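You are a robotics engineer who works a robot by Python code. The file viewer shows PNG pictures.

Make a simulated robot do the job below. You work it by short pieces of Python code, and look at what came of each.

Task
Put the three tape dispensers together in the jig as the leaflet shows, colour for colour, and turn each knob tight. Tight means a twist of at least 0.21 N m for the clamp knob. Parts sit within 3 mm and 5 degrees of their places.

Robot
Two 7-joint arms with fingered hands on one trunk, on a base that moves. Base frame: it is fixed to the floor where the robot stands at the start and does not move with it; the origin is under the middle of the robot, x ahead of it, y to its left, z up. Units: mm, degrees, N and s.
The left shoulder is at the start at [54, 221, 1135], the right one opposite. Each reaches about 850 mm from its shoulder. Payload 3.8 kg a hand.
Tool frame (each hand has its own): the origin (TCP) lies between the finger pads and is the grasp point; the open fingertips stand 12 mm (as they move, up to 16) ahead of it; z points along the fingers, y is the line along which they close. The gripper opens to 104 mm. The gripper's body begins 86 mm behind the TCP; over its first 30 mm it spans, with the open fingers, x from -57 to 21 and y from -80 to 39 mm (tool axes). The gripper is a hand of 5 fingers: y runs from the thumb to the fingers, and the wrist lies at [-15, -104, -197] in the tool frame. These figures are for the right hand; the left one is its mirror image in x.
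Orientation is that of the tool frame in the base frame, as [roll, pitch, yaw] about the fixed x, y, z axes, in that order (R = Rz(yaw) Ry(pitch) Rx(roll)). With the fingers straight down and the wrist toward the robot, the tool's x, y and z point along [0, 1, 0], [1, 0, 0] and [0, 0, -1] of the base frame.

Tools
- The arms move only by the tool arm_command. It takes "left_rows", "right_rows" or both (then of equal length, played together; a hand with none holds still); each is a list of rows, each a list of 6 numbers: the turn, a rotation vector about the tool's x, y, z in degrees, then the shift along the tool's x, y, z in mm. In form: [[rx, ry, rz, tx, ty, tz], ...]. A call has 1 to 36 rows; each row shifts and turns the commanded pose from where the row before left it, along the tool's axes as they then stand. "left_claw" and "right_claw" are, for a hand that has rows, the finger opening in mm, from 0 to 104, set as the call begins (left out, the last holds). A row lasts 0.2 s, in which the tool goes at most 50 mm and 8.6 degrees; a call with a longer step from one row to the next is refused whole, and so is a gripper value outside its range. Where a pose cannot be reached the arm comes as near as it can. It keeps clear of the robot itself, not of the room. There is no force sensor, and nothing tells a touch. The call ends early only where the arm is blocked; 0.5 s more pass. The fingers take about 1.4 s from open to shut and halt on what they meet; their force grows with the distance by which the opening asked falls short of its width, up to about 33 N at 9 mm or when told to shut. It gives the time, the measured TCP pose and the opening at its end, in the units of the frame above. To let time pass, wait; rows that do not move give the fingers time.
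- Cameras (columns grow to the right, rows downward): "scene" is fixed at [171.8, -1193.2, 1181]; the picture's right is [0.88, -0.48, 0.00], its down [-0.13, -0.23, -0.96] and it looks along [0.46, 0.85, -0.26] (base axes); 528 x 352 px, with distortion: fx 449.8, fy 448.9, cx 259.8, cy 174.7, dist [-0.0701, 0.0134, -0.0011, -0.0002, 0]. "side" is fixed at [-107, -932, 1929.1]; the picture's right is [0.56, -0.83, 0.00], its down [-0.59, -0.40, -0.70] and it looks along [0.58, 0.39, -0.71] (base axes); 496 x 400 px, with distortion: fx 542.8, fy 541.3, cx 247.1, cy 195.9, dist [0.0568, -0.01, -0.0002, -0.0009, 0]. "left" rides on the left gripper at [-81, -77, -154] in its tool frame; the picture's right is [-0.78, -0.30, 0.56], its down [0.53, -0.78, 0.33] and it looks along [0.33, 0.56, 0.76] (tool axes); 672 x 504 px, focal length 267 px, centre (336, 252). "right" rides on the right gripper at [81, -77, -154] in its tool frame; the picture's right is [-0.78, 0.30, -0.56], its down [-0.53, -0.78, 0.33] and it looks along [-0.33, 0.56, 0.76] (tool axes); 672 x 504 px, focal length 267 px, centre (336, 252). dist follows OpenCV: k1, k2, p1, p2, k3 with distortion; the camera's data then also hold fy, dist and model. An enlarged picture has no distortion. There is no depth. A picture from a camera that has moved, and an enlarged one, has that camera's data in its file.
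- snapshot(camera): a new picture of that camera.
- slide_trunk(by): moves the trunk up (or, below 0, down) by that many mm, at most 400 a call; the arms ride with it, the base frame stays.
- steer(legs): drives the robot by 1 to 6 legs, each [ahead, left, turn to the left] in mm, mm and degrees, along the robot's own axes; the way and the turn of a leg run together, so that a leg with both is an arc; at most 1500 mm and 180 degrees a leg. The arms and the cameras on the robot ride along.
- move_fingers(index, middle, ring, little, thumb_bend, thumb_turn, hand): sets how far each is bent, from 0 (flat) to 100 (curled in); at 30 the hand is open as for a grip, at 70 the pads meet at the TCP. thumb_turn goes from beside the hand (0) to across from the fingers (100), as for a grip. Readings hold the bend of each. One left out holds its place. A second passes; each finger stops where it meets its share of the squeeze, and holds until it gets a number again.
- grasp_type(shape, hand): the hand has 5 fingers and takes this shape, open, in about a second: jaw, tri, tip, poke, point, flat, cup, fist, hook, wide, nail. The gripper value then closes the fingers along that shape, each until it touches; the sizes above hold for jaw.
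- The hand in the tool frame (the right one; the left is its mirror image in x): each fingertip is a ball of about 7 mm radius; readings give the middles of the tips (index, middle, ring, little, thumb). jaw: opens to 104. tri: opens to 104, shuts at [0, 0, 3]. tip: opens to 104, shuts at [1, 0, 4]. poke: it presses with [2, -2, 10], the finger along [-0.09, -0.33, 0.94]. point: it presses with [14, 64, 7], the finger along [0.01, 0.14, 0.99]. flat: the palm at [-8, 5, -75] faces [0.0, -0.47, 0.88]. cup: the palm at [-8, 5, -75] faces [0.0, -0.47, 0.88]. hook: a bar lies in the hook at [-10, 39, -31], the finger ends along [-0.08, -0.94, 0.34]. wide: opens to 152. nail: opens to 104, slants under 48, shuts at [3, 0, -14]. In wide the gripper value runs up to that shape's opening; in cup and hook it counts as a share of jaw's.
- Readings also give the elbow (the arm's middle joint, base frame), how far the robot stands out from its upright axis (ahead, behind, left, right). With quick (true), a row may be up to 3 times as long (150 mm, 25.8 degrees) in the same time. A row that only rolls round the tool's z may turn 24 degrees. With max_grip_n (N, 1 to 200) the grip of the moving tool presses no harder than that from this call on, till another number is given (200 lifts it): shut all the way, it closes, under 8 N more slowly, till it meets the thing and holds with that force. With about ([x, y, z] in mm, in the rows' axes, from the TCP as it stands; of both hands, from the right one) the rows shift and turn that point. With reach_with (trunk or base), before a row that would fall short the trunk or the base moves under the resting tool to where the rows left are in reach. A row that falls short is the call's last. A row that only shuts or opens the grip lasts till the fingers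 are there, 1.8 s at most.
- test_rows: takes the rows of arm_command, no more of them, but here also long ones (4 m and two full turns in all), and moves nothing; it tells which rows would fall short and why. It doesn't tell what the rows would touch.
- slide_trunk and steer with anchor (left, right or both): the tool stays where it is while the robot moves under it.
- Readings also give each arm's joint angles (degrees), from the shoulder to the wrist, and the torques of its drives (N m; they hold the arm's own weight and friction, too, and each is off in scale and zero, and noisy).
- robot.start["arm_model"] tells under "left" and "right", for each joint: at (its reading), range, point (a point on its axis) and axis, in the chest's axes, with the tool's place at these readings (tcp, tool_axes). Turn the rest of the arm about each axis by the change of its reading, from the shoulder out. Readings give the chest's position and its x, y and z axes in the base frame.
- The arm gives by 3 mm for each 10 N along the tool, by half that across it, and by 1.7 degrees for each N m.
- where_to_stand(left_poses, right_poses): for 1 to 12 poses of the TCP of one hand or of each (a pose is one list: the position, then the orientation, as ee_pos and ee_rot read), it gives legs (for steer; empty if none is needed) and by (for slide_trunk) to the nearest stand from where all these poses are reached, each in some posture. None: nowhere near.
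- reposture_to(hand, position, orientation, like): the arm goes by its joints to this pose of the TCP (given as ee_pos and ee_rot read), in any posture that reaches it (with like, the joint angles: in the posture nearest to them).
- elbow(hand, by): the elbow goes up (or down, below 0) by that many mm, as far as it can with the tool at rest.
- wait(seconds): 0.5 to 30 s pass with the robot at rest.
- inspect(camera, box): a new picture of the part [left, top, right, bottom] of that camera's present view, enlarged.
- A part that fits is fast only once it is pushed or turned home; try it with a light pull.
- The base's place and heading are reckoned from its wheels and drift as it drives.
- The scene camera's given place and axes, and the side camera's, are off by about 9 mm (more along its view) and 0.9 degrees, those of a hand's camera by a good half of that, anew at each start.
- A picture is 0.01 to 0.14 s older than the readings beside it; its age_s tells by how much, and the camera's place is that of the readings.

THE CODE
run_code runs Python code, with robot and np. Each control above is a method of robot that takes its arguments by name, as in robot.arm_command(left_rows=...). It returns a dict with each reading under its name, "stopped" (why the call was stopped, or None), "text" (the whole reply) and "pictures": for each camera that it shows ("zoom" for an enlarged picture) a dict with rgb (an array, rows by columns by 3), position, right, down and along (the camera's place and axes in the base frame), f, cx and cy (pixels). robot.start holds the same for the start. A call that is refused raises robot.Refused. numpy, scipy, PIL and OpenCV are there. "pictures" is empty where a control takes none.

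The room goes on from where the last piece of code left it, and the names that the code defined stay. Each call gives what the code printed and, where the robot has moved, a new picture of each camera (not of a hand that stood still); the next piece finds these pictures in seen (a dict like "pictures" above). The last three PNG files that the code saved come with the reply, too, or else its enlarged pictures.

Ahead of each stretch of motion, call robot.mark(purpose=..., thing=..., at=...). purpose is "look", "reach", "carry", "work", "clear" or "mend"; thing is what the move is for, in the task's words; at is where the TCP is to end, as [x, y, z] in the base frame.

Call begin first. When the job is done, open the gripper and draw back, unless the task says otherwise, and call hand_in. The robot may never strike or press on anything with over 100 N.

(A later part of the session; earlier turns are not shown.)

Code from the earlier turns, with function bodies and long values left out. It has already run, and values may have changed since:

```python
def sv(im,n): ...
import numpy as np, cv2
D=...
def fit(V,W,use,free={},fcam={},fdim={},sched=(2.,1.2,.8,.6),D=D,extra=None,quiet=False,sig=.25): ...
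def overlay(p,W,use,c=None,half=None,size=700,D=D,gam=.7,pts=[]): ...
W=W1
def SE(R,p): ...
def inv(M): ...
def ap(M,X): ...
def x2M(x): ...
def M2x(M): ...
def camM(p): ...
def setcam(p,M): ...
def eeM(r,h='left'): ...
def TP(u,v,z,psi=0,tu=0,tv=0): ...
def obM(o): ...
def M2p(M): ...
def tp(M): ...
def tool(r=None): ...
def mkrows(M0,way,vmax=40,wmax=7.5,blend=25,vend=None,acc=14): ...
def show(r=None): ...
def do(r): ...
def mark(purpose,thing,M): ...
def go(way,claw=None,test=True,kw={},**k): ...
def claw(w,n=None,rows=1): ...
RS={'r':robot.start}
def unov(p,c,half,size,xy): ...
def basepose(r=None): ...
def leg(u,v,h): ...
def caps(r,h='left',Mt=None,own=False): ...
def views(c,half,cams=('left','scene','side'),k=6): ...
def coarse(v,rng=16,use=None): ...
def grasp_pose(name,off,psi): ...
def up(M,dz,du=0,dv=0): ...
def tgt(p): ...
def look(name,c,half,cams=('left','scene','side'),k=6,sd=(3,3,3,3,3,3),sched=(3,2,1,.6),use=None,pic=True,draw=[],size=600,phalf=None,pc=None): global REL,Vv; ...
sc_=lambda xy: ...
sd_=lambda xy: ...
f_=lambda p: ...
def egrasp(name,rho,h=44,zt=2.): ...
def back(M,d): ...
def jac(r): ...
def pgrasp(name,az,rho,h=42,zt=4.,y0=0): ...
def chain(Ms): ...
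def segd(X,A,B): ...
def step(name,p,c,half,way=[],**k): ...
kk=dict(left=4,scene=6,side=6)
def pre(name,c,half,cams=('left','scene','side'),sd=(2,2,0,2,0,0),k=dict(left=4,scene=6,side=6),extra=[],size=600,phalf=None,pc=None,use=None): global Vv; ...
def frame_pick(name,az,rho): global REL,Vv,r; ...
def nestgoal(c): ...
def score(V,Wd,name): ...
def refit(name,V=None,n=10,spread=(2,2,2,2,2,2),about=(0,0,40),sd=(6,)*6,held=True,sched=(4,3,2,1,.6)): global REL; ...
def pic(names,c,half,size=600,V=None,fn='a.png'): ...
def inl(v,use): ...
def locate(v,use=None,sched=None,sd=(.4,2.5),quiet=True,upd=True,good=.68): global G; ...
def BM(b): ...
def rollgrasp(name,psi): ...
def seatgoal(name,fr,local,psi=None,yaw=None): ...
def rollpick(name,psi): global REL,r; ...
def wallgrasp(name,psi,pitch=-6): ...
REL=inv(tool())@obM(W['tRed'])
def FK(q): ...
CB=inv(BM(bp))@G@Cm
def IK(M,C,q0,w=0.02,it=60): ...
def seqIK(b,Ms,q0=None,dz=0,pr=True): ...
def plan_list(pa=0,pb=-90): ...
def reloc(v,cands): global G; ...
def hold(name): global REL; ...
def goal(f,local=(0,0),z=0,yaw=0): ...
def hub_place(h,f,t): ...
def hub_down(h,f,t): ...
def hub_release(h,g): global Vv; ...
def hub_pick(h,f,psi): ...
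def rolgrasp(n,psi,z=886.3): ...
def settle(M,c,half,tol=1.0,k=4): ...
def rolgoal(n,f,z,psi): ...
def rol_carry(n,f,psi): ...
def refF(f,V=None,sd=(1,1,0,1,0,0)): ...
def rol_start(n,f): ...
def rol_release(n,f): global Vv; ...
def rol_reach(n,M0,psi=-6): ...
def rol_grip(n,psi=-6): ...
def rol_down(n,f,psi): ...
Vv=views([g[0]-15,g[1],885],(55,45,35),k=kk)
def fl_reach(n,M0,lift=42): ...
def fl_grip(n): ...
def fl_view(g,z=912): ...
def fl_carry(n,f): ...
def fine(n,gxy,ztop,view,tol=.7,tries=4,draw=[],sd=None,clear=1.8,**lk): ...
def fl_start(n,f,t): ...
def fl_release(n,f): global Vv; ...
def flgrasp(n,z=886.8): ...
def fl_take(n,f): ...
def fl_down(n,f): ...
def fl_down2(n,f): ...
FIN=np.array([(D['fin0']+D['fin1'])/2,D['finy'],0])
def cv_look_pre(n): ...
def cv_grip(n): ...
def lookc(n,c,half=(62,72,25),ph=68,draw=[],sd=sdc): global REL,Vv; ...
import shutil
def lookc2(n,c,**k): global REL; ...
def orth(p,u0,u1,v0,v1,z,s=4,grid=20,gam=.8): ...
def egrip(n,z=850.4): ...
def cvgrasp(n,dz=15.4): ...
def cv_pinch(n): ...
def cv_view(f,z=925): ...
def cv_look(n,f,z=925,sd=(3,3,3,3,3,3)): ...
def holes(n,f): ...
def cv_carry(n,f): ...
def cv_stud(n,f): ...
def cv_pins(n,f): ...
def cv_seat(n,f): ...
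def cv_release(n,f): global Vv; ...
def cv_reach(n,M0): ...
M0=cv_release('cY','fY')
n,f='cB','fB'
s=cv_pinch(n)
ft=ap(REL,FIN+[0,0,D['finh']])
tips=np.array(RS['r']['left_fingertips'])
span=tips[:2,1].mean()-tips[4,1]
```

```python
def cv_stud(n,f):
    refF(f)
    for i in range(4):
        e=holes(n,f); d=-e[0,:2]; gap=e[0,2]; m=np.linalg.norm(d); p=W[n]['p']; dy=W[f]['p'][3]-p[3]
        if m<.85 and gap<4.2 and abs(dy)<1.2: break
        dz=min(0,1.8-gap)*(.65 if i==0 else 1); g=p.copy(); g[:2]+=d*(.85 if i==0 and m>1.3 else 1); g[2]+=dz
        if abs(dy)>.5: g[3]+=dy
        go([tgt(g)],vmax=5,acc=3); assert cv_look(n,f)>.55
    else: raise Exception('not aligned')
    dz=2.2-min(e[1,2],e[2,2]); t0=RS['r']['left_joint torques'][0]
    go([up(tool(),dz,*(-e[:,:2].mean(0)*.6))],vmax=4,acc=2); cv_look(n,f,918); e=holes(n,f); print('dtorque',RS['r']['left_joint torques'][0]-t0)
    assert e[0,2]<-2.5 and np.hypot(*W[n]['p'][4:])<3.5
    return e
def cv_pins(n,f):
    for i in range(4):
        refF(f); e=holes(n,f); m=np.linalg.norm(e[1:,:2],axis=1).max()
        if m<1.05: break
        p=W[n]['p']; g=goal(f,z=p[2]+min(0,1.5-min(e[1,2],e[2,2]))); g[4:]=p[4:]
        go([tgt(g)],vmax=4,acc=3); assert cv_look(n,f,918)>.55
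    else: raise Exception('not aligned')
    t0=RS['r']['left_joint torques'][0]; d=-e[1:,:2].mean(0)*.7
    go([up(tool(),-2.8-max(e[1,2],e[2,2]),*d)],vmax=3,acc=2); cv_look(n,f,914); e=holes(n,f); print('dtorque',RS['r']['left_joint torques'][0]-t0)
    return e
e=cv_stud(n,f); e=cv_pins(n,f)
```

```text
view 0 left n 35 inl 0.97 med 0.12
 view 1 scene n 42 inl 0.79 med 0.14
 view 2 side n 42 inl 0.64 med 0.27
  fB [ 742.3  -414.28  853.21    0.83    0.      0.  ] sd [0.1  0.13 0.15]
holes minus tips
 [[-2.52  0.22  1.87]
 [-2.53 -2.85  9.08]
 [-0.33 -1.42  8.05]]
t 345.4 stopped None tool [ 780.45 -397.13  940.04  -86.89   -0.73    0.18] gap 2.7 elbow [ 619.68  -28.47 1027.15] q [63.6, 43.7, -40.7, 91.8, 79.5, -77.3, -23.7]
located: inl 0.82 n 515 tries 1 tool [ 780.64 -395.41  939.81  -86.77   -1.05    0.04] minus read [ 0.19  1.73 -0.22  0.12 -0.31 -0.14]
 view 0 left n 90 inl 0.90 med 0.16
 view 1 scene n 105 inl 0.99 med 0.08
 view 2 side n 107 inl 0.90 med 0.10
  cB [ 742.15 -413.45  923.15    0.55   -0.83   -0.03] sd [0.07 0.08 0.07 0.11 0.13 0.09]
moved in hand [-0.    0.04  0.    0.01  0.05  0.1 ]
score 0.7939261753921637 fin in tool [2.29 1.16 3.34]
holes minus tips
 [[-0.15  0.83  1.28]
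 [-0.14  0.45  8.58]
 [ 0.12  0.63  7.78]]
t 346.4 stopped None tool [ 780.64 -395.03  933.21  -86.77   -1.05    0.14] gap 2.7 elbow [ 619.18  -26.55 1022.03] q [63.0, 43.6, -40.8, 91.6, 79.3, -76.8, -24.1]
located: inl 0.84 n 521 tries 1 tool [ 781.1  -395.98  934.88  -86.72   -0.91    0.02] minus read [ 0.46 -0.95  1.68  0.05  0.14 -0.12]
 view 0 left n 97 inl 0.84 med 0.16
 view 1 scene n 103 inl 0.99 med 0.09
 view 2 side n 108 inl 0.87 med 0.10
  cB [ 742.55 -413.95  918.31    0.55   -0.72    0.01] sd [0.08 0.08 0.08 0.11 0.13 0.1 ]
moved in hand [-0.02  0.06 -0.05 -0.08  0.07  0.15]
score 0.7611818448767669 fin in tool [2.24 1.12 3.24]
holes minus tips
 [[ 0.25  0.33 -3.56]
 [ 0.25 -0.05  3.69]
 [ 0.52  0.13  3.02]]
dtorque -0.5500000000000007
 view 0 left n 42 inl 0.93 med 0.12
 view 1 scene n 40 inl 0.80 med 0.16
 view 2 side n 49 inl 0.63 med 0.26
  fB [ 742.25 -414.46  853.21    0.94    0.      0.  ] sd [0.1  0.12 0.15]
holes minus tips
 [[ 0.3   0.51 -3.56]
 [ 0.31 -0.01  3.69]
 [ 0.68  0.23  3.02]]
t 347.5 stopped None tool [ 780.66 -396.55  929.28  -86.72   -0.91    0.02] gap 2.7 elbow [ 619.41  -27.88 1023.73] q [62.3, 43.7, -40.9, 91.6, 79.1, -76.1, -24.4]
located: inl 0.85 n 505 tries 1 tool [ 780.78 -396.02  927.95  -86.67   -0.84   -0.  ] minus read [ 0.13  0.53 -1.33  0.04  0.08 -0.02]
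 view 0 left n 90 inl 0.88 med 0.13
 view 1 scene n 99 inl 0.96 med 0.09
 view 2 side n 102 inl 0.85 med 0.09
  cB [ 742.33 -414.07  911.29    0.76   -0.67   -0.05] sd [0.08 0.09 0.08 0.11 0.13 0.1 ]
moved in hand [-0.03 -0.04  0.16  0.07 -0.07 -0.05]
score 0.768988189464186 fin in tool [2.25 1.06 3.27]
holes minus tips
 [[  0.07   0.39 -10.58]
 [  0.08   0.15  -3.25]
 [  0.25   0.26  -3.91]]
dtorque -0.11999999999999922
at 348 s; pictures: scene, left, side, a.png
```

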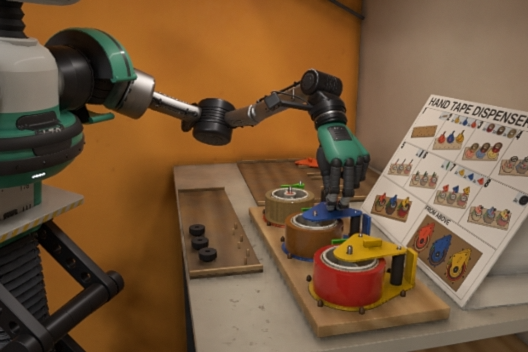

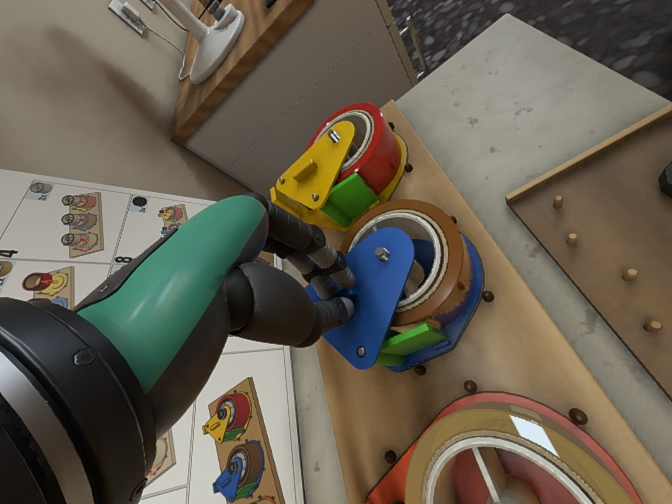

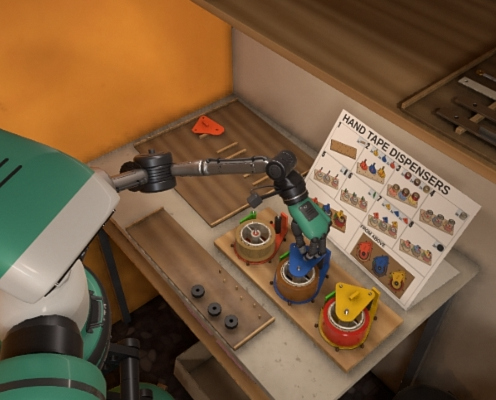

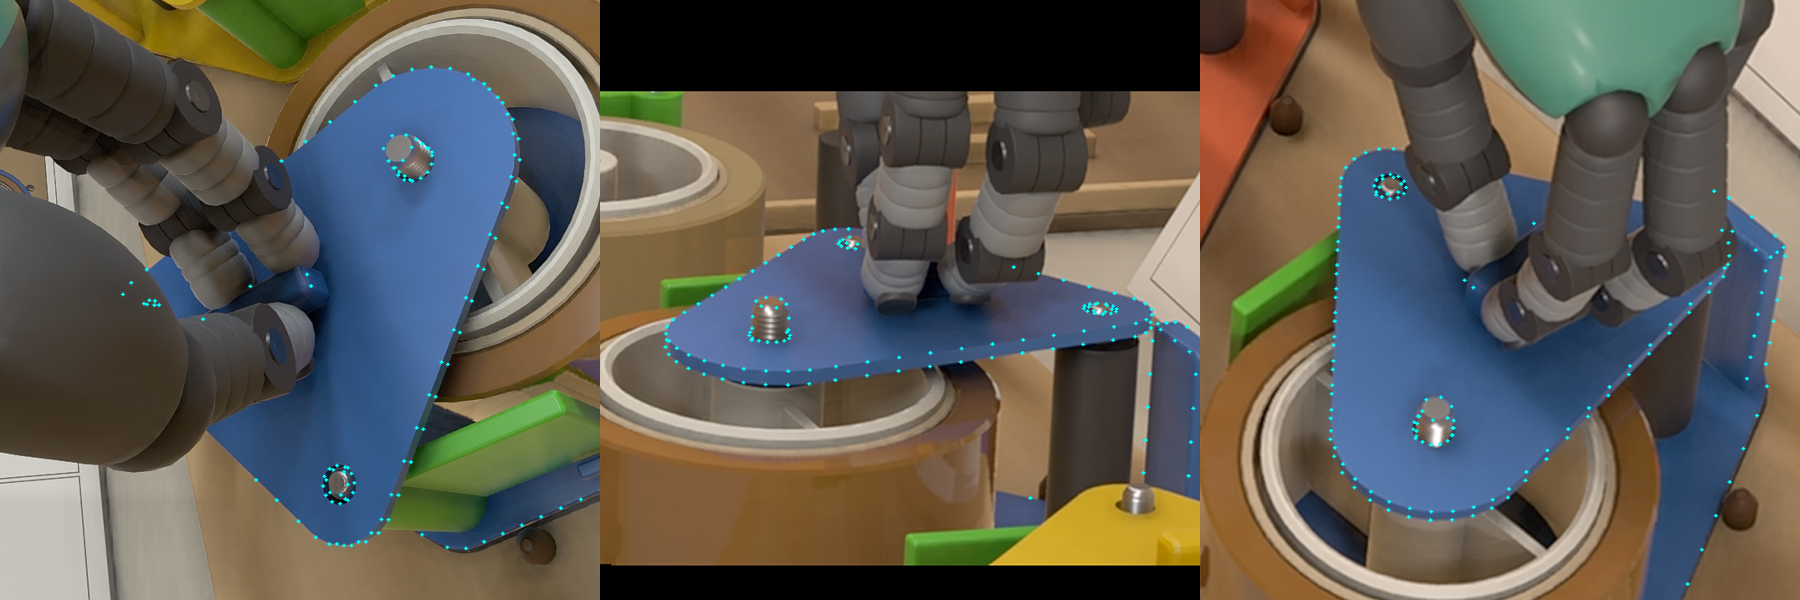

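```python
def cv_seat(n,f):
    refF(f); e=holes(n,f); t0=RS['r']['left_joint torques'][0]
    zc=ap(obM(W[n]),FIN)[2]
    go([up(tool(),907.8-zc,*(-e[:,:2].mean(0)*.7))],vmax=3,acc=2); cv_look(n,f,912); refF(f); e=holes(n,f); print('dtorque',RS['r']['left_joint torques'][0]-t0)
cv_seat(n,f)
M0=cv_release(n,f)
C=BM(basepose())@CB; Mg=cvgrasp('cR'); q=np.array([31.5,93.3,-39.9,76.5,86.0,-36.9,17.7])
for M in(up(Mg,45),Mg):
    q,err,P=IK(M,C,q); _,_,A=FK(q); print(np.round(q),err); print(np.round(P[3:])); print((A@C[:3,:3].T)[4:])
V=views([930,290,900],(150,60,70),cams=('scene','side'),k=3)
pts=[[u,317,z] for u in(760,850,950,1050) for z in(833,900)]+[[u,300,833] for u in(760,850,950,1050)]
sv(np.hstack([overlay(p,W,[],[930,290,880],200,size=750,pts=pts) for p in V]),'a.png')
```

```text
view 0 left n 53 inl 0.87 med 0.15
 view 1 scene n 49 inl 0.80 med 0.19
 view 2 side n 62 inl 0.71 med 0.25
  fB [ 742.21 -414.4   853.21    0.88    0.      0.  ] sd [0.08 0.1  0.13]
holes minus tips
 [[  0.11   0.33 -10.58]
 [  0.12   0.17  -3.25]
 [  0.23   0.25  -3.91]]
t 348.4 stopped None tool [ 779.54 -395.25  924.04  -86.67   -0.83   -0.1 ] gap 2.7 elbow [ 613.57  -24.86 1018.72] q [61.8, 43.8, -40.9, 92.0, 78.9, -75.7, -24.3]
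located: inl 0.84 n 512 tries 1 tool [ 780.09 -395.88  924.78  -86.7    -0.87   -0.  ] minus read [ 0.55 -0.63  0.74 -0.03 -0.04  0.1 ]
 view 0 left n 86 inl 0.88 med 0.13
 view 1 scene n 95 inl 0.95 med 0.07
 view 2 side n 99 inl 0.81 med 0.09
  cB [ 741.62 -413.97  908.13    0.76   -0.73   -0.04] sd [0.08 0.09 0.08 0.12 0.14 0.1 ]
moved in hand [-0.03  0.01  0.03 -0.01 -0.05 -0.  ]
score 0.7480281050819634 fin in tool [2.24 1.08 3.29]
 view 0 left n 60 inl 0.82 med 0.14
 view 1 scene n 51 inl 0.80 med 0.17
 view 2 side n 70 inl 0.69 med 0.26
  fB [ 742.16 -414.42  853.21    0.87    0.      0.  ] sd [0.08 0.1  0.12]
holes minus tips
 [[ -0.54   0.46 -13.74]
 [ -0.54   0.32  -6.43]
 [ -0.44   0.38  -7.14]]
dtorque -0.6300000000000008
t 350.3 stopped None tool [ 781.06 -395.69  930.78  -86.7    -0.88    0.1 ] gap 18.4 elbow [ 617.62  -28.09 1020.9 ] q [62.3, 43.8, -40.8, 92.0, 79.1, -76.2, -24.1]
 view 0 left n 168 inl 0.82 med 0.12
 view 1 scene n 145 inl 0.90 med 0.08
 view 2 side n 166 inl 0.77 med 0.15
  cB [ 741.28 -413.69  908.26    0.91   -0.37    0.38] sd [0.1  0.12 0.1  0.12 0.13 0.11]
  fB [ 742.09 -414.26  853.21    0.81    0.      0.  ] sd [0.1  0.14 0.13]
  cam 0 [ 0.06 -0.05 -0.03  1.91 -0.12  0.61] sd [0.12 0.11 0.11 0.4  0.46 0.3 ]
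0.7769316355857464
holes minus tips
 [[ -0.81   0.57 -13.61]
 [ -0.81   0.7   -6.84]
 [ -0.9    0.63  -6.95]]
[ 38.  90. -38.  48. 109. -47. -21.] 0.00812111986029524
[[ 529.  139. 1135.]
 [ 624.  192. 1126.]
 [ 840.  241. 1102.]
 [ 874.  240. 1058.]]
[[-0.97 -0.22  0.11]
 [ 0.24 -0.94  0.22]
 [-0.62  0.02  0.79]]
[ 36.  87. -40.  45. 112. -43. -24.] 0.005150033772444044
[[ 535.  134. 1117.]
 [ 628.  188. 1100.]
 [ 840.  241. 1057.]
 [ 874.  240. 1013.]]
[[-0.95 -0.24  0.2 ]
 [ 0.28 -0.93  0.25]
 [-0.62  0.02  0.79]]
at 350 s; pictures: scene, left, side, b.png, a.png
```

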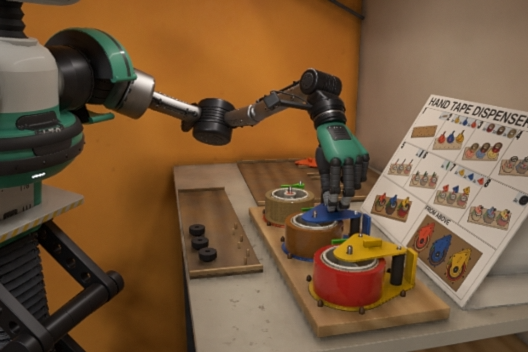

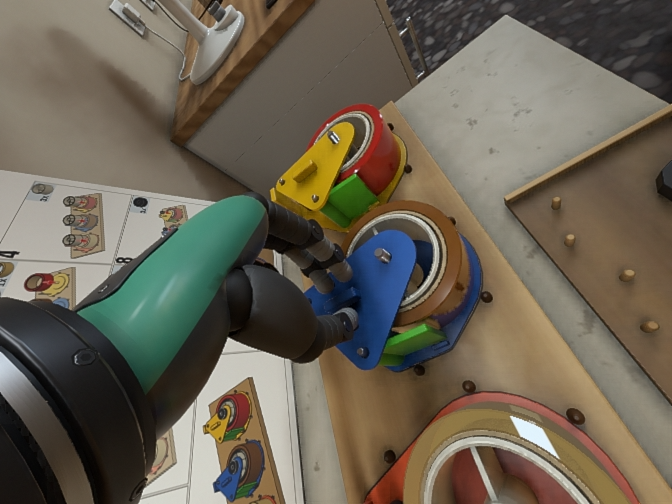

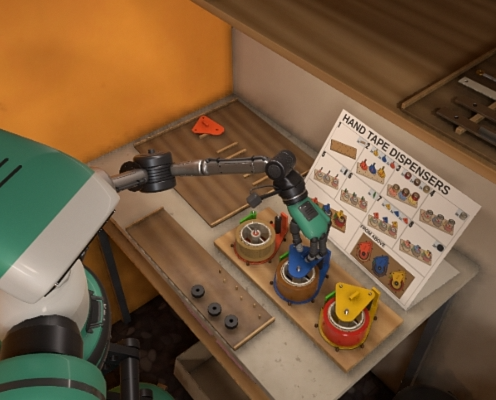

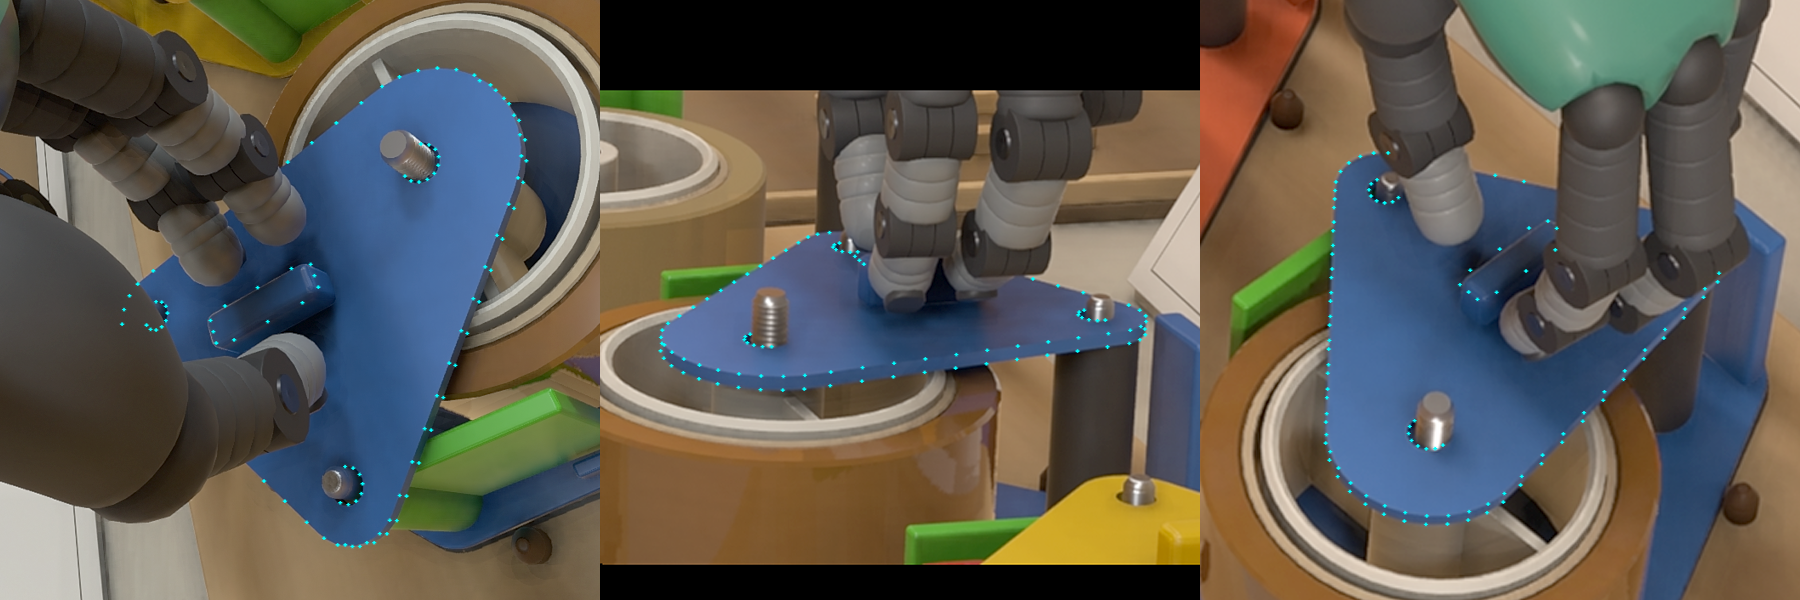

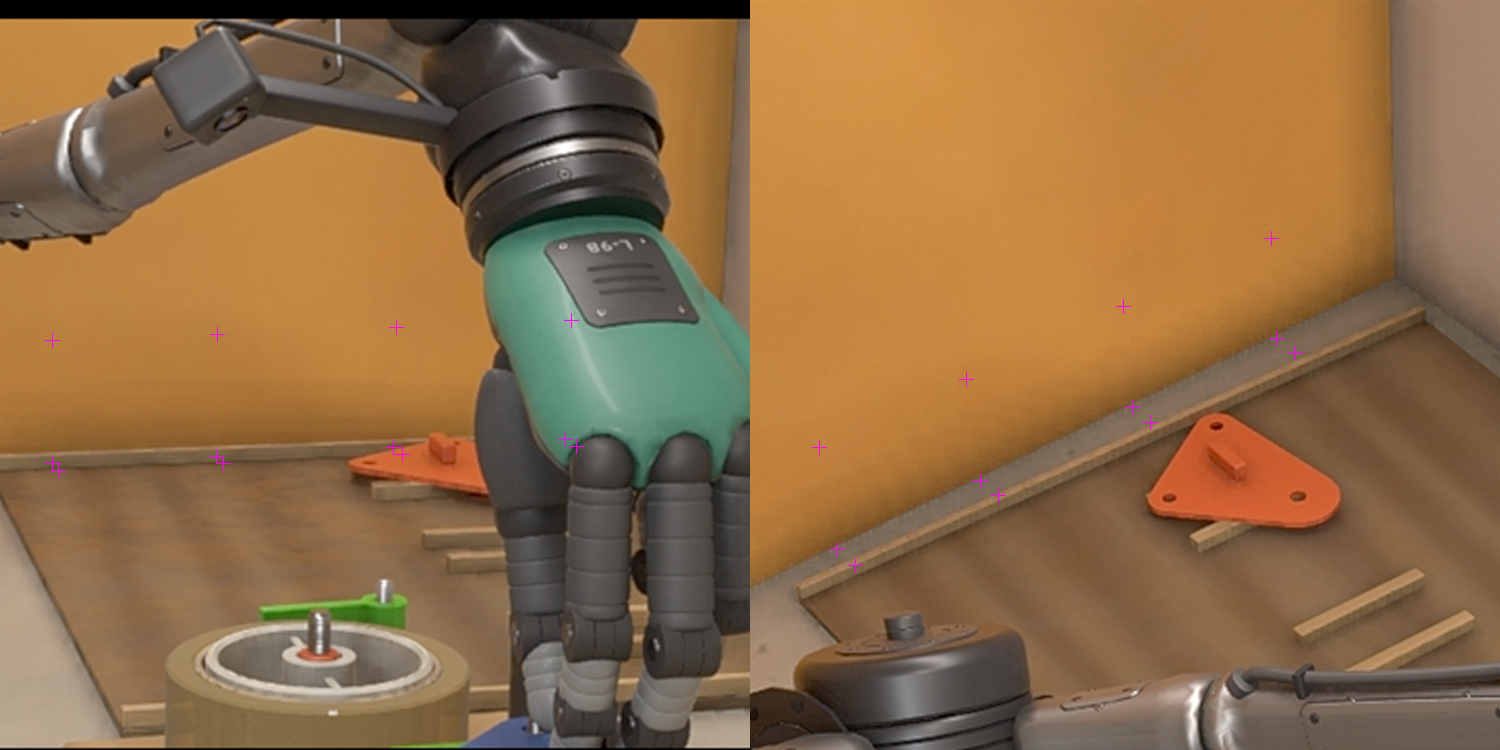

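```python
print(tp(tool()), tp(M0), basepose())
```

```text
[ 781.06 -395.69  930.78  -86.7    -0.88    0.1 ] [ 781.06 -395.69  930.78  -86.7    -0.88    0.1 ] [ 204.81 -267.14  -29.5 ]
at 350 s; pictures: none, as the robot has not moved
```

```python
n,f='cR','fR'
cv_reach('cR',M0)
```

```text
every row is in reach
t 354.5 stopped None tool [948.8  222.21 873.04  -2.4   -0.3   -1.16] gap 18.3 elbow [ 531.75  137.64 1113.1 ] q [38.9, 86.5, -40.4, 45.5, 109.0, -44.5, -22.6]
located: inl 0.95 n 100 tries 1 tool [947.78 222.9  872.85  -2.4   -0.18  -1.09] minus read [-1.02  0.69 -0.19 -0.01  0.12  0.07]
 view 0 left n 100 inl 0.94 med 0.07
 view 1 scene n 120 inl 0.87 med 0.06
 view 2 side n 116 inl 0.92 med 0.04
  cR [960.57 180.84 845.77  87.6   -0.    -0.03] sd [0.09 0.09 0.08 0.12 0.09 0.1 ]
at 354 s; pictures: scene, left, side, a.png
```

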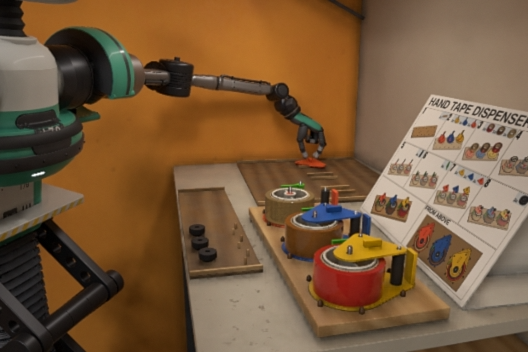

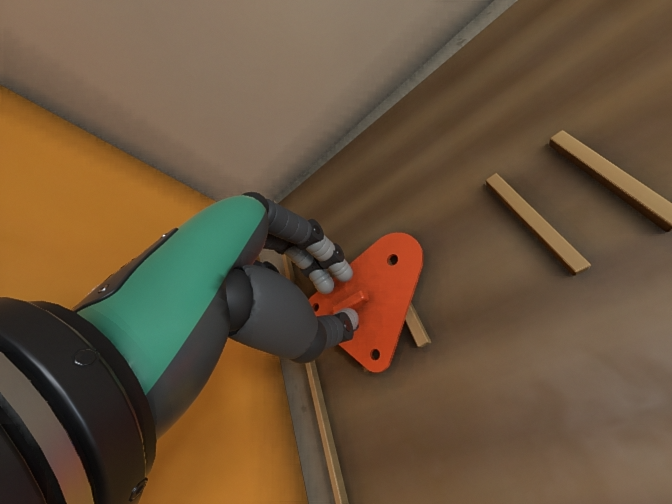

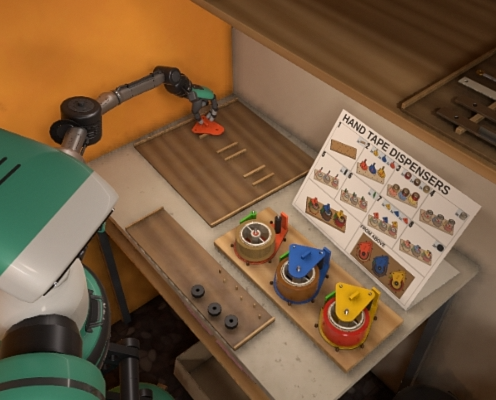

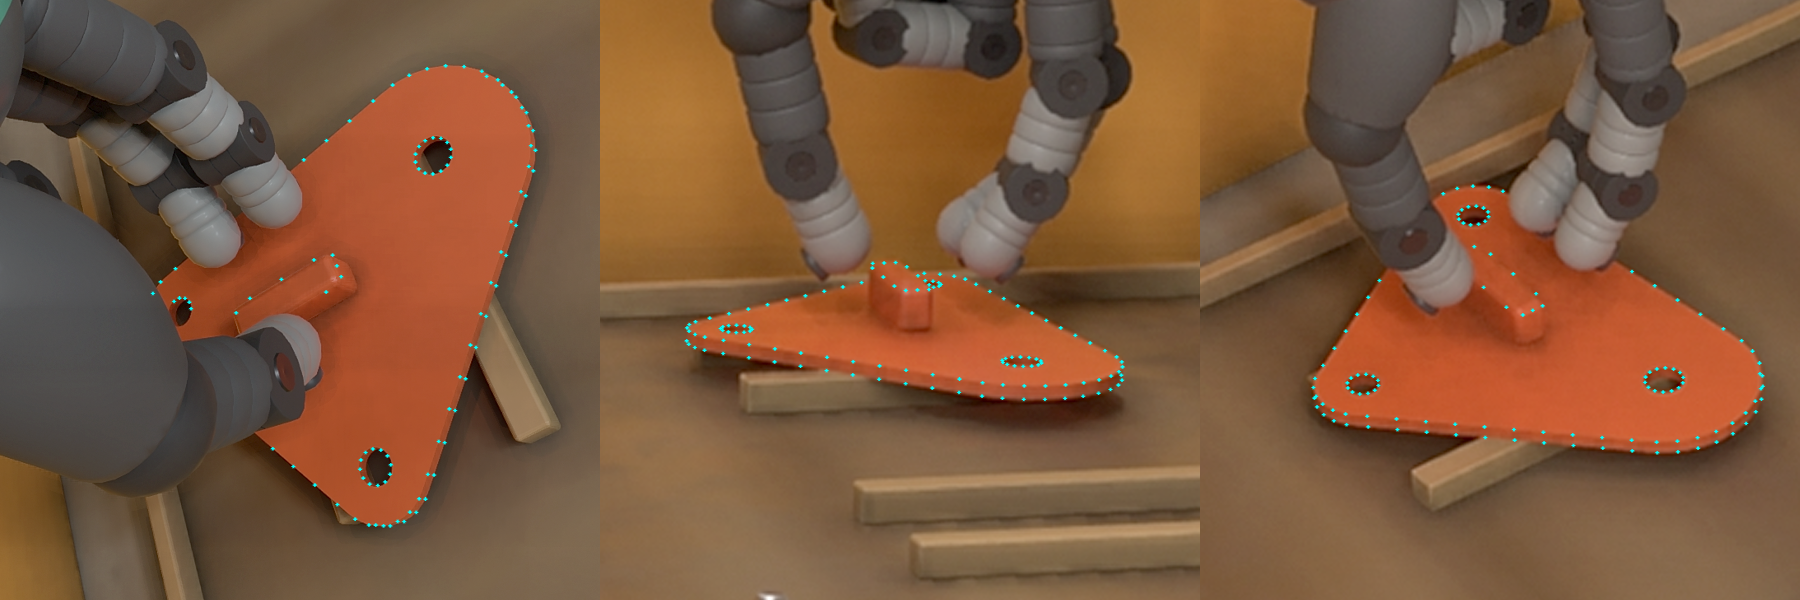

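```python
s=cv_pinch(n); print(s)
```

```text
located: inl 0.96 n 104 tries 1 tool [947.76 222.93 872.79  -2.41  -0.15  -1.1 ] minus read [-0.02  0.03 -0.06 -0.01  0.04 -0.01]
t 356.2 stopped None tool [945.9  221.15 862.19  -2.41  -0.15  -1.1 ] gap 17.7 elbow [ 529.93  139.49 1117.46] q [37.2, 86.6, -41.1, 46.2, 110.8, -42.7, -22.7]
located: inl 0.90 n 106 tries 1 tool [944.59 220.97 862.66  -2.37  -0.06  -1.06] minus read [-1.31 -0.18  0.47  0.04  0.08  0.04]
off [ 2.62  0.97 -1.5 ] [5.07, 15.55, 6.61, -0.71, 0.13, 0.7, -0.09] [5.21, 14.1, 6.28, -1.19, 0.1, 0.45, -0.09]
t 357.8 stopped None tool [944.52 220.84 862.96  -2.37  -0.06  -1.06] gap 2.5 elbow [ 526.64  139.51 1119.2 ] q [37.0, 86.8, -41.2, 46.4, 111.1, -42.5, -22.7]
 view 0 left n 98 inl 0.87 med 0.07
 view 1 scene n 96 inl 0.96 med 0.04
 view 2 side n 109 inl 0.93 med 0.04
  cR [961.54 180.71 845.76  87.34  -0.02  -0.05] sd [0.13 0.16 0.1  0.17 0.11 0.11]
  cam 0 [ 0.05 -0.    0.01 -0.07 -0.71  0.42] sd [0.14 0.14 0.12 0.47 0.49 0.39]
moved in hand [ 0.01  0.01 -0.22  0.18 -0.03 -0.03] tool [945.47 220.55 862.97  -2.41  -0.07  -1.09] score 0.8467034809321196
fin in tool [1.95 1.46 3.69] [[-8.9, 9.7, 3.6], [8.9, 10.0, 4.2], [25.0, -7.3, -61.4], [36.7, -7.8, -67.0], [-0.1, -9.1, 3.4]]
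[4.37, 14.08, 5.62, -1.22, 0.06, 0.3, -0.13]
0.8467034809321196
at 358 s; pictures: scene, left, side, a.png
```

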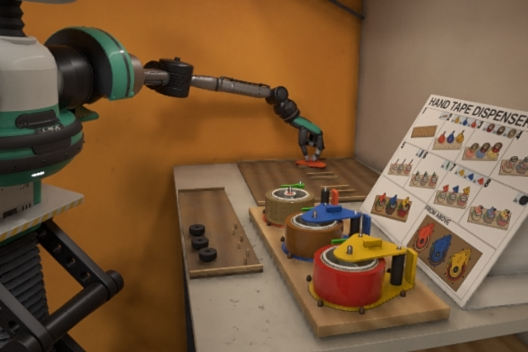

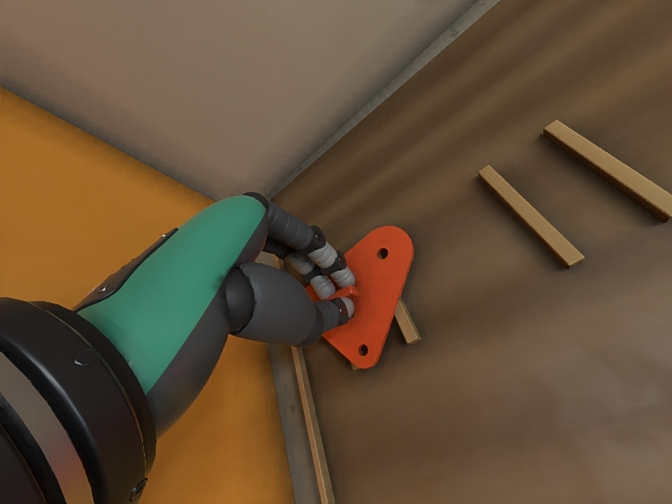

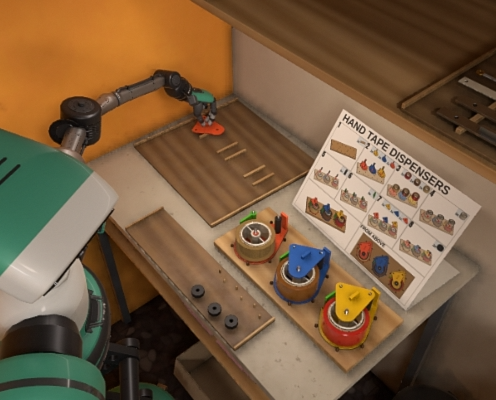

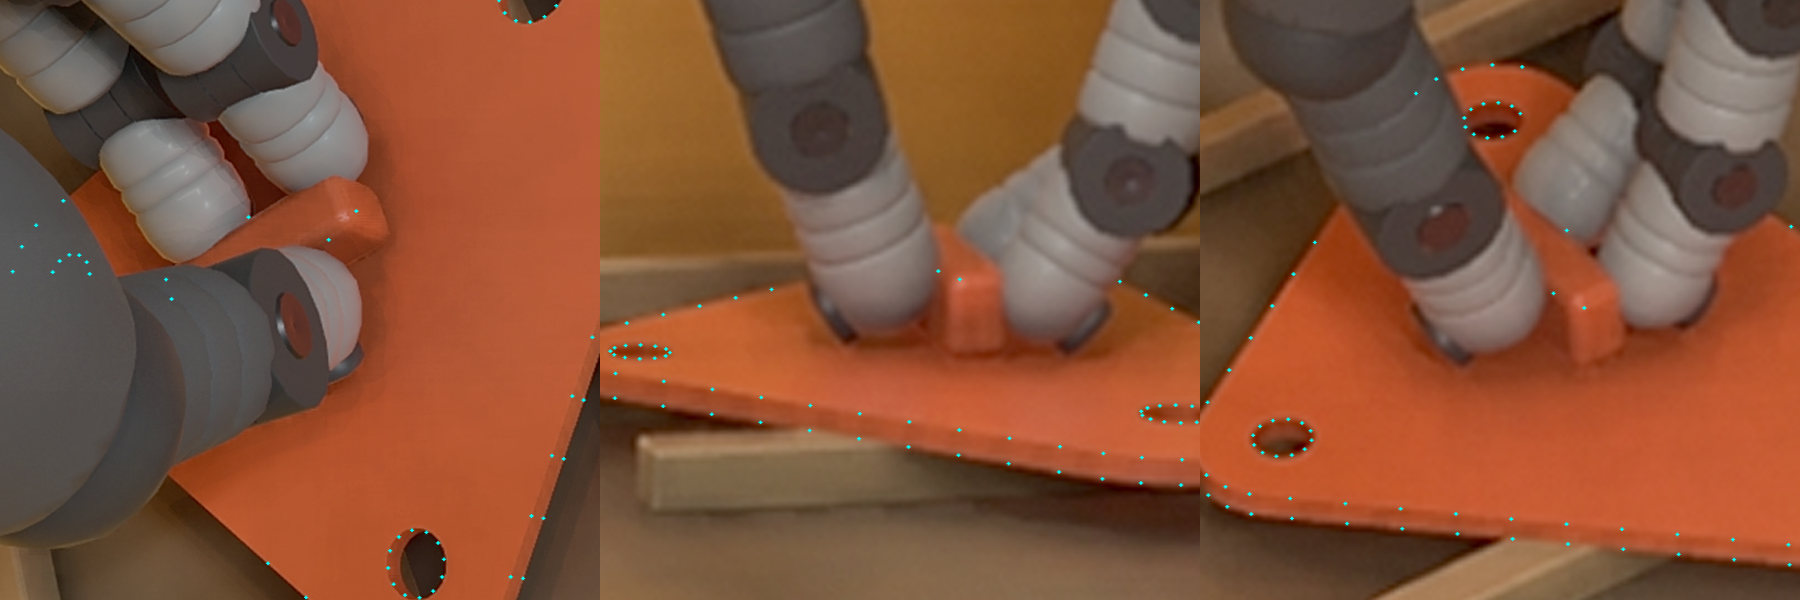

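```python
mark('carry','red cover',tgt(goal(f,z=907.5)))
go([up(tool(),10)],vmax=6,acc=3)
c=ap(obM(dict(p=M2p(tool()@REL))),FIN)
s=lookc2(n,c+[-5,0,8],ph=36); print(s)
s=lookc2(n,c+[-5,0,8],ph=36); print(s)
```

```text
t 359.1 stopped None tool [943.36 221.23 870.36  -2.37  -0.06  -1.06] gap 3.2 elbow [ 524.62  138.2  1120.79] q [37.2, 87.6, -40.9, 47.1, 110.7, -43.2, -22.0]
 view 0 left n 99 inl 0.80 med 0.07
 view 1 scene n 96 inl 0.96 med 0.06
 view 2 side n 108 inl 0.95 med 0.05
  cR [960.59 181.23 853.44  86.39   0.23  -0.51] sd [0.13 0.17 0.1  0.17 0.12 0.12]
  cam 0 [ 0.08 -0.03  0.03 -0.61 -1.38  0.86] sd [0.14 0.14 0.13 0.47 0.49 0.39]
moved in hand [-0.41 -0.26 -0.93 -0.1   0.83 -0.  ] tool [945.36 221.13 870.65  -2.43  -0.06  -1.13] score 0.7873790412314361
fin in tool [2.05 1.2  3.62] [[-8.9, 9.7, 3.6], [8.9, 10.0, 4.2], [24.3, -4.4, -66.7], [36.0, -5.9, -70.2], [-0.1, -9.1, 3.4]]
0.7873790412314361
 view 0 left n 99 inl 0.81 med 0.07
 view 1 scene n 96 inl 0.96 med 0.06
 view 2 side n 108 inl 0.94 med 0.05
  cR [960.58 181.22 853.44  86.39   0.23  -0.51] sd [0.13 0.17 0.1  0.17 0.12 0.12]
  cam 0 [ 0.09 -0.03  0.03 -0.61 -1.38  0.85] sd [0.14 0.14 0.13 0.47 0.49 0.39]
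moved in hand [ 0.  0. -0. -0.  0.  0.] tool [945.35 221.12 870.65  -2.43  -0.06  -1.13] score 0.7864855883264359
fin in tool [2.05 1.2  3.62] [[-8.9, 9.7, 3.6], [8.9, 10.0, 4.2], [24.3, -4.4, -66.7], [36.0, -5.9, -70.2], [-0.1, -9.1, 3.4]]
0.7864855883264359
at 359 s; pictures: scene, left, side, a.png
```

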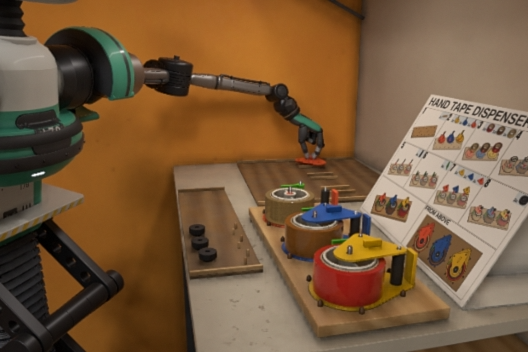

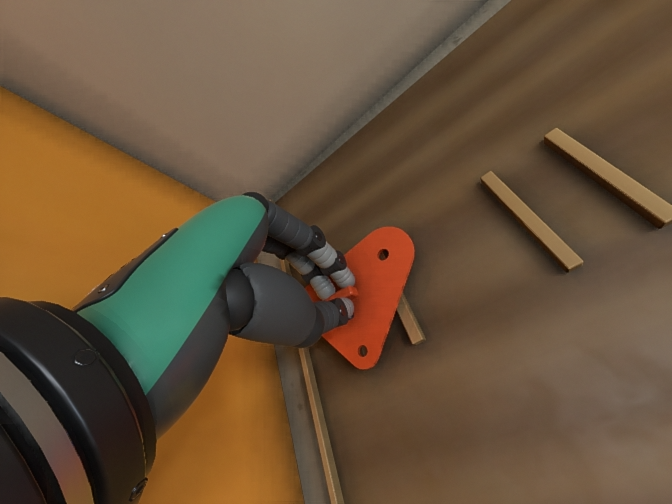

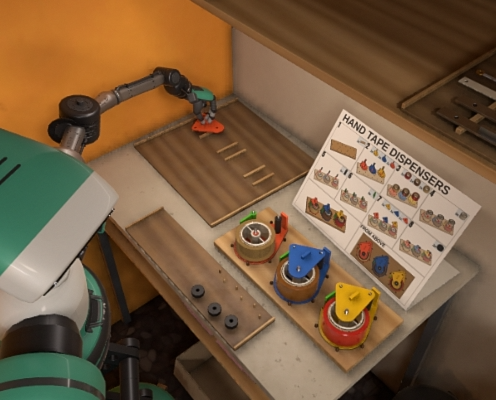

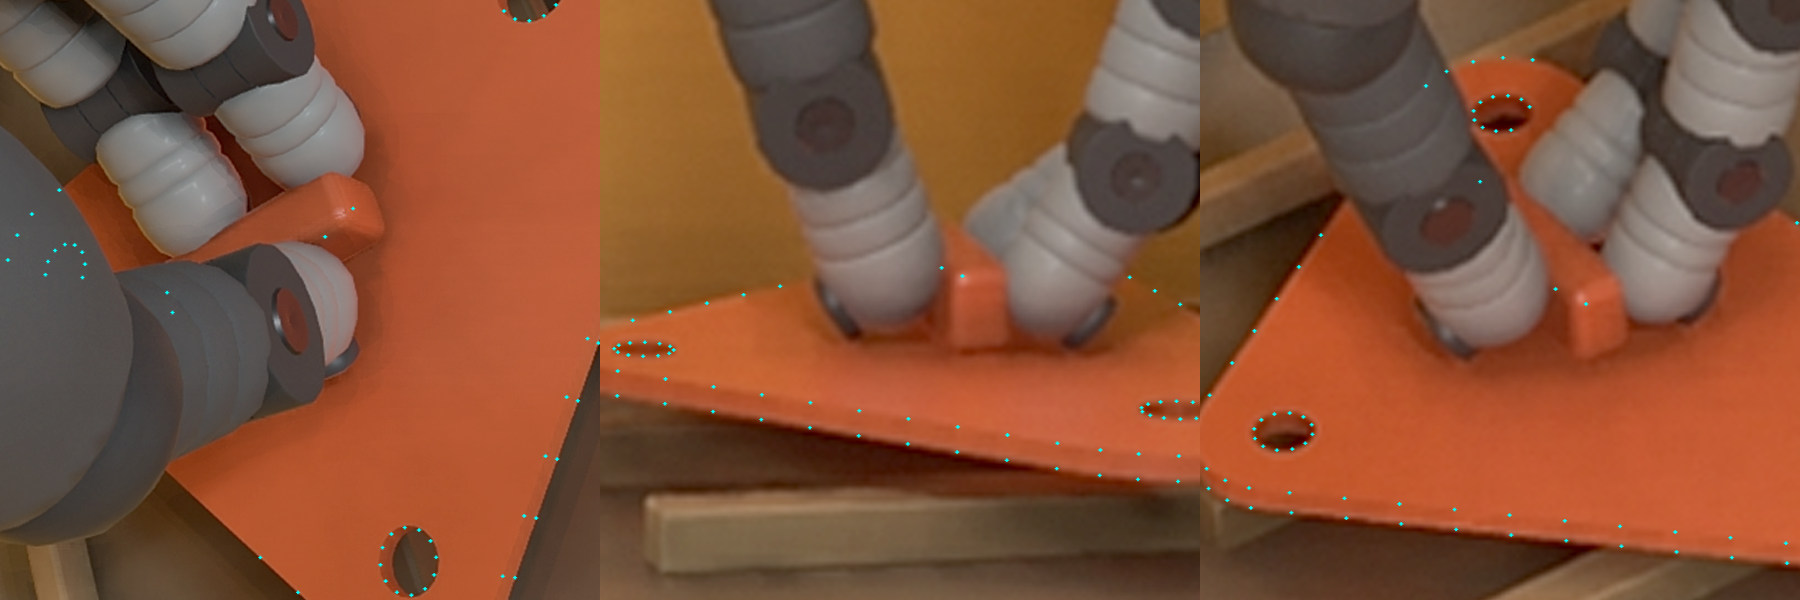

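```python
cv_carry(n,f)
```

```text
t 362.8 stopped None tool [ 780.54 -247.19  942.56  -88.07   -0.54    0.42] gap 3.2 elbow [ 568.69   91.86 1076.78] q [52.8, 70.6, -35.5, 100.5, 101.0, -72.4, -38.0]
located: inl 0.87 n 482 tries 1 tool [ 782.44 -247.56  943.16  -88.3    -0.53    0.44] minus read [ 1.9  -0.37  0.6  -0.22  0.01  0.02]
 view 0 left n 93 inl 0.90 med 0.15
 view 1 scene n 96 inl 0.96 med 0.03
 view 2 side n 107 inl 0.91 med 0.08
  cR [ 743.39 -265.33  926.38    0.32    0.11    0.04] sd [0.08 0.08 0.07 0.11 0.13 0.09]
moved in hand [-0.01 -0.16 -0.2  -0.22  0.12  0.3 ]
score 0.8043547665061096 fin in tool [1.85 1.23 3.21]
holes minus tips
 [[ 2.35 -2.04  4.51]
 [ 2.35 -2.33 11.73]
 [ 2.56 -2.19 11.86]]
at 363 s; pictures: scene, left, side, a.png
```

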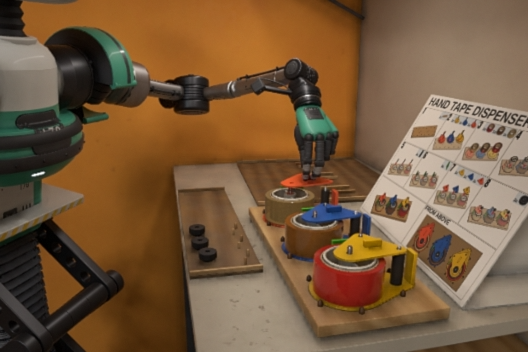

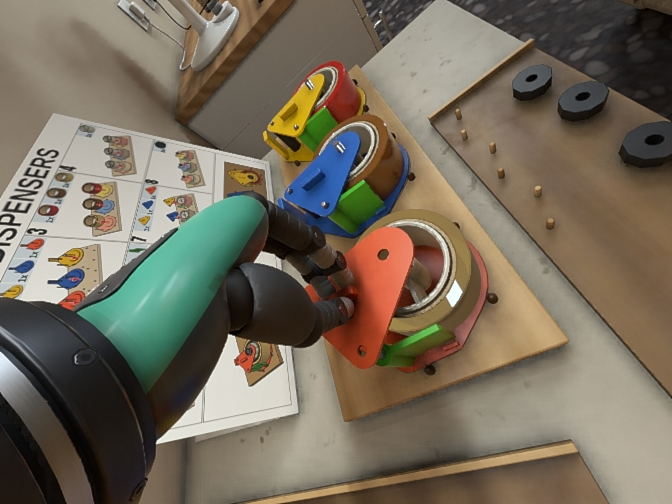

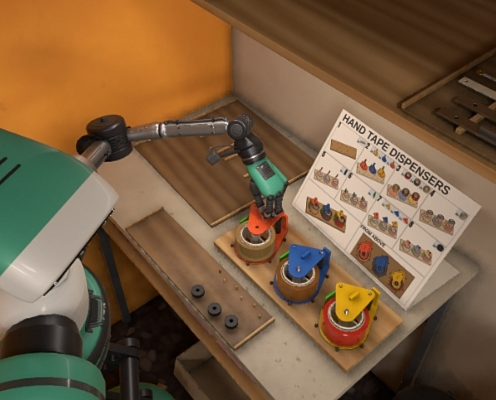

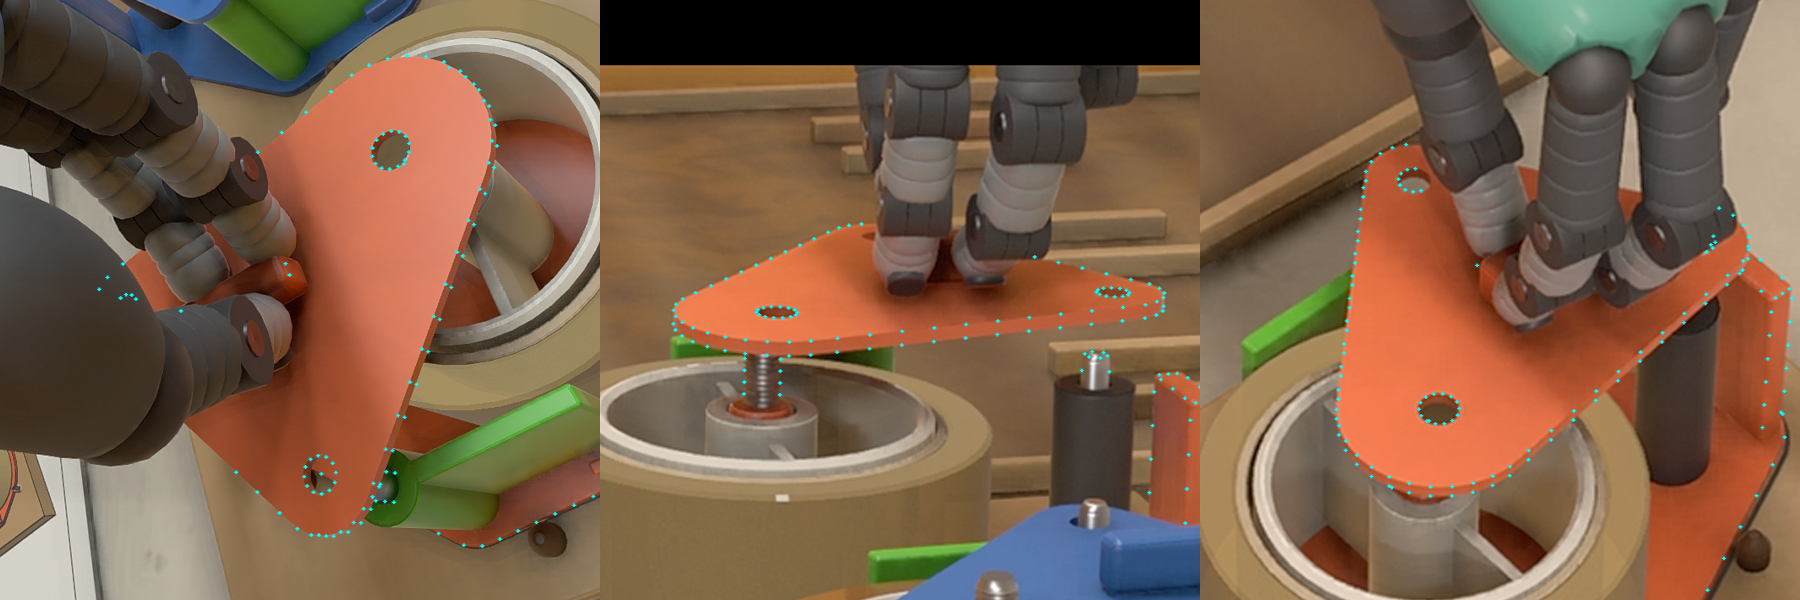

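```python
e=cv_stud(n,f)
```

```text
view 0 left n 38 inl 0.87 med 0.15
 view 1 scene n 40 inl 0.82 med 0.18
 view 2 side n 39 inl 0.49 med 0.34
  fR [ 740.99 -263.62  853.21    0.75    0.      0.  ] sd [0.1  0.13 0.16]
holes minus tips
 [[ 2.4  -1.71  4.51]
 [ 2.4  -2.28 11.73]
 [ 2.81 -2.01 11.86]]
t 364.2 stopped None tool [ 780.35 -245.66  944.26  -88.3    -0.53    0.44] gap 3.0 elbow [ 575.35   92.82 1079.43] q [52.3, 71.4, -35.2, 101.2, 101.6, -72.0, -38.0]
located: inl 0.88 n 486 tries 1 tool [ 780.69 -245.35  943.62  -88.26   -0.54    0.48] minus read [ 0.34  0.31 -0.64  0.03 -0.01  0.04]
 view 0 left n 95 inl 0.88 med 0.15
 view 1 scene n 96 inl 0.97 med 0.03
 view 2 side n 111 inl 0.86 med 0.09
  cR [ 740.9  -261.88  927.44   -1.42    0.18    1.09] sd [0.08 0.09 0.07 0.12 0.13 0.09]
moved in hand [ 0.08  1.02 -1.77 -0.73  1.27  0.57]
score 0.7879495289115481 fin in tool [1.85 1.25 3.36]
holes minus tips
 [[-0.09  1.74  5.57]
 [-0.12 -1.13 11.39]
 [ 1.95  0.22 12.22]]
t 365.1 stopped None tool [ 780.15 -246.74  936.82  -86.16   -0.56    0.45] gap 3.0 elbow [ 570.03   97.61 1076.35] q [51.3, 72.2, -35.4, 102.4, 100.6, -70.0, -35.6]
located: inl 0.87 n 501 tries 1 tool [ 779.73 -245.6   939.55  -86.11   -0.57    0.49] minus read [-0.42  1.14  2.73  0.05 -0.01  0.03]
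 view 0 left n 97 inl 0.90 med 0.14
 view 1 scene n 104 inl 0.96 med 0.03
 view 2 side n 110 inl 0.91 med 0.08
  cR [ 740.55 -263.65  923.41    0.73    0.13    1.12] sd [0.08 0.08 0.07 0.11 0.11 0.09]
moved in hand [-0.   -0.01 -0.   -0.03 -0.04  0.02]
score 0.80228999189794 fin in tool [1.81 1.28 3.34]
holes minus tips
 [[-0.45 -0.03  1.54]
 [-0.46 -0.05  7.33]
 [-0.44 -0.04  8.17]]
t 366.0 stopped None tool [ 780.53 -244.02  937.85  -86.21   -0.57    0.49] gap 3.0 elbow [ 565.52  101.65 1079.36] q [50.8, 72.3, -35.4, 102.2, 100.7, -69.5, -36.1]
located: inl 0.88 n 484 tries 1 tool [ 780.56 -245.11  935.9   -86.13   -0.57    0.39] minus read [ 0.03 -1.09 -1.95  0.08 -0.01 -0.1 ]
 view 0 left n 97 inl 0.89 med 0.13
 view 1 scene n 100 inl 0.97 med 0.03
 view 2 side n 113 inl 0.92 med 0.09
  cR [ 741.42 -263.07  919.7     0.61    0.08    1.15] sd [0.08 0.08 0.07 0.11 0.12 0.09]
moved in hand [-0.04  0.14 -0.1   0.02  0.08  0.  ]
score 0.8071184167798194 fin in tool [1.89 1.27 3.44]
holes minus tips
 [[ 0.42  0.55 -2.17]
 [ 0.41  0.38  3.57]
 [ 0.55  0.46  4.39]]
dtorque -0.15000000000000036
Traceback (most recent call last):
  File "code164", line 1, in <module>
    e=cv_stud(n,f)
  File "code156", line 12, in cv_stud
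    assert e[0,2]<-2.5 and np.hypot(*W[n]['p'][4:])<3.5
           ^^^^^^^^^^^^^^^^^^^^^^^^^^^^^^^^^^^^^^^^^^^^
AssertionError
at 366 s; pictures: scene, left, side, a.png
```

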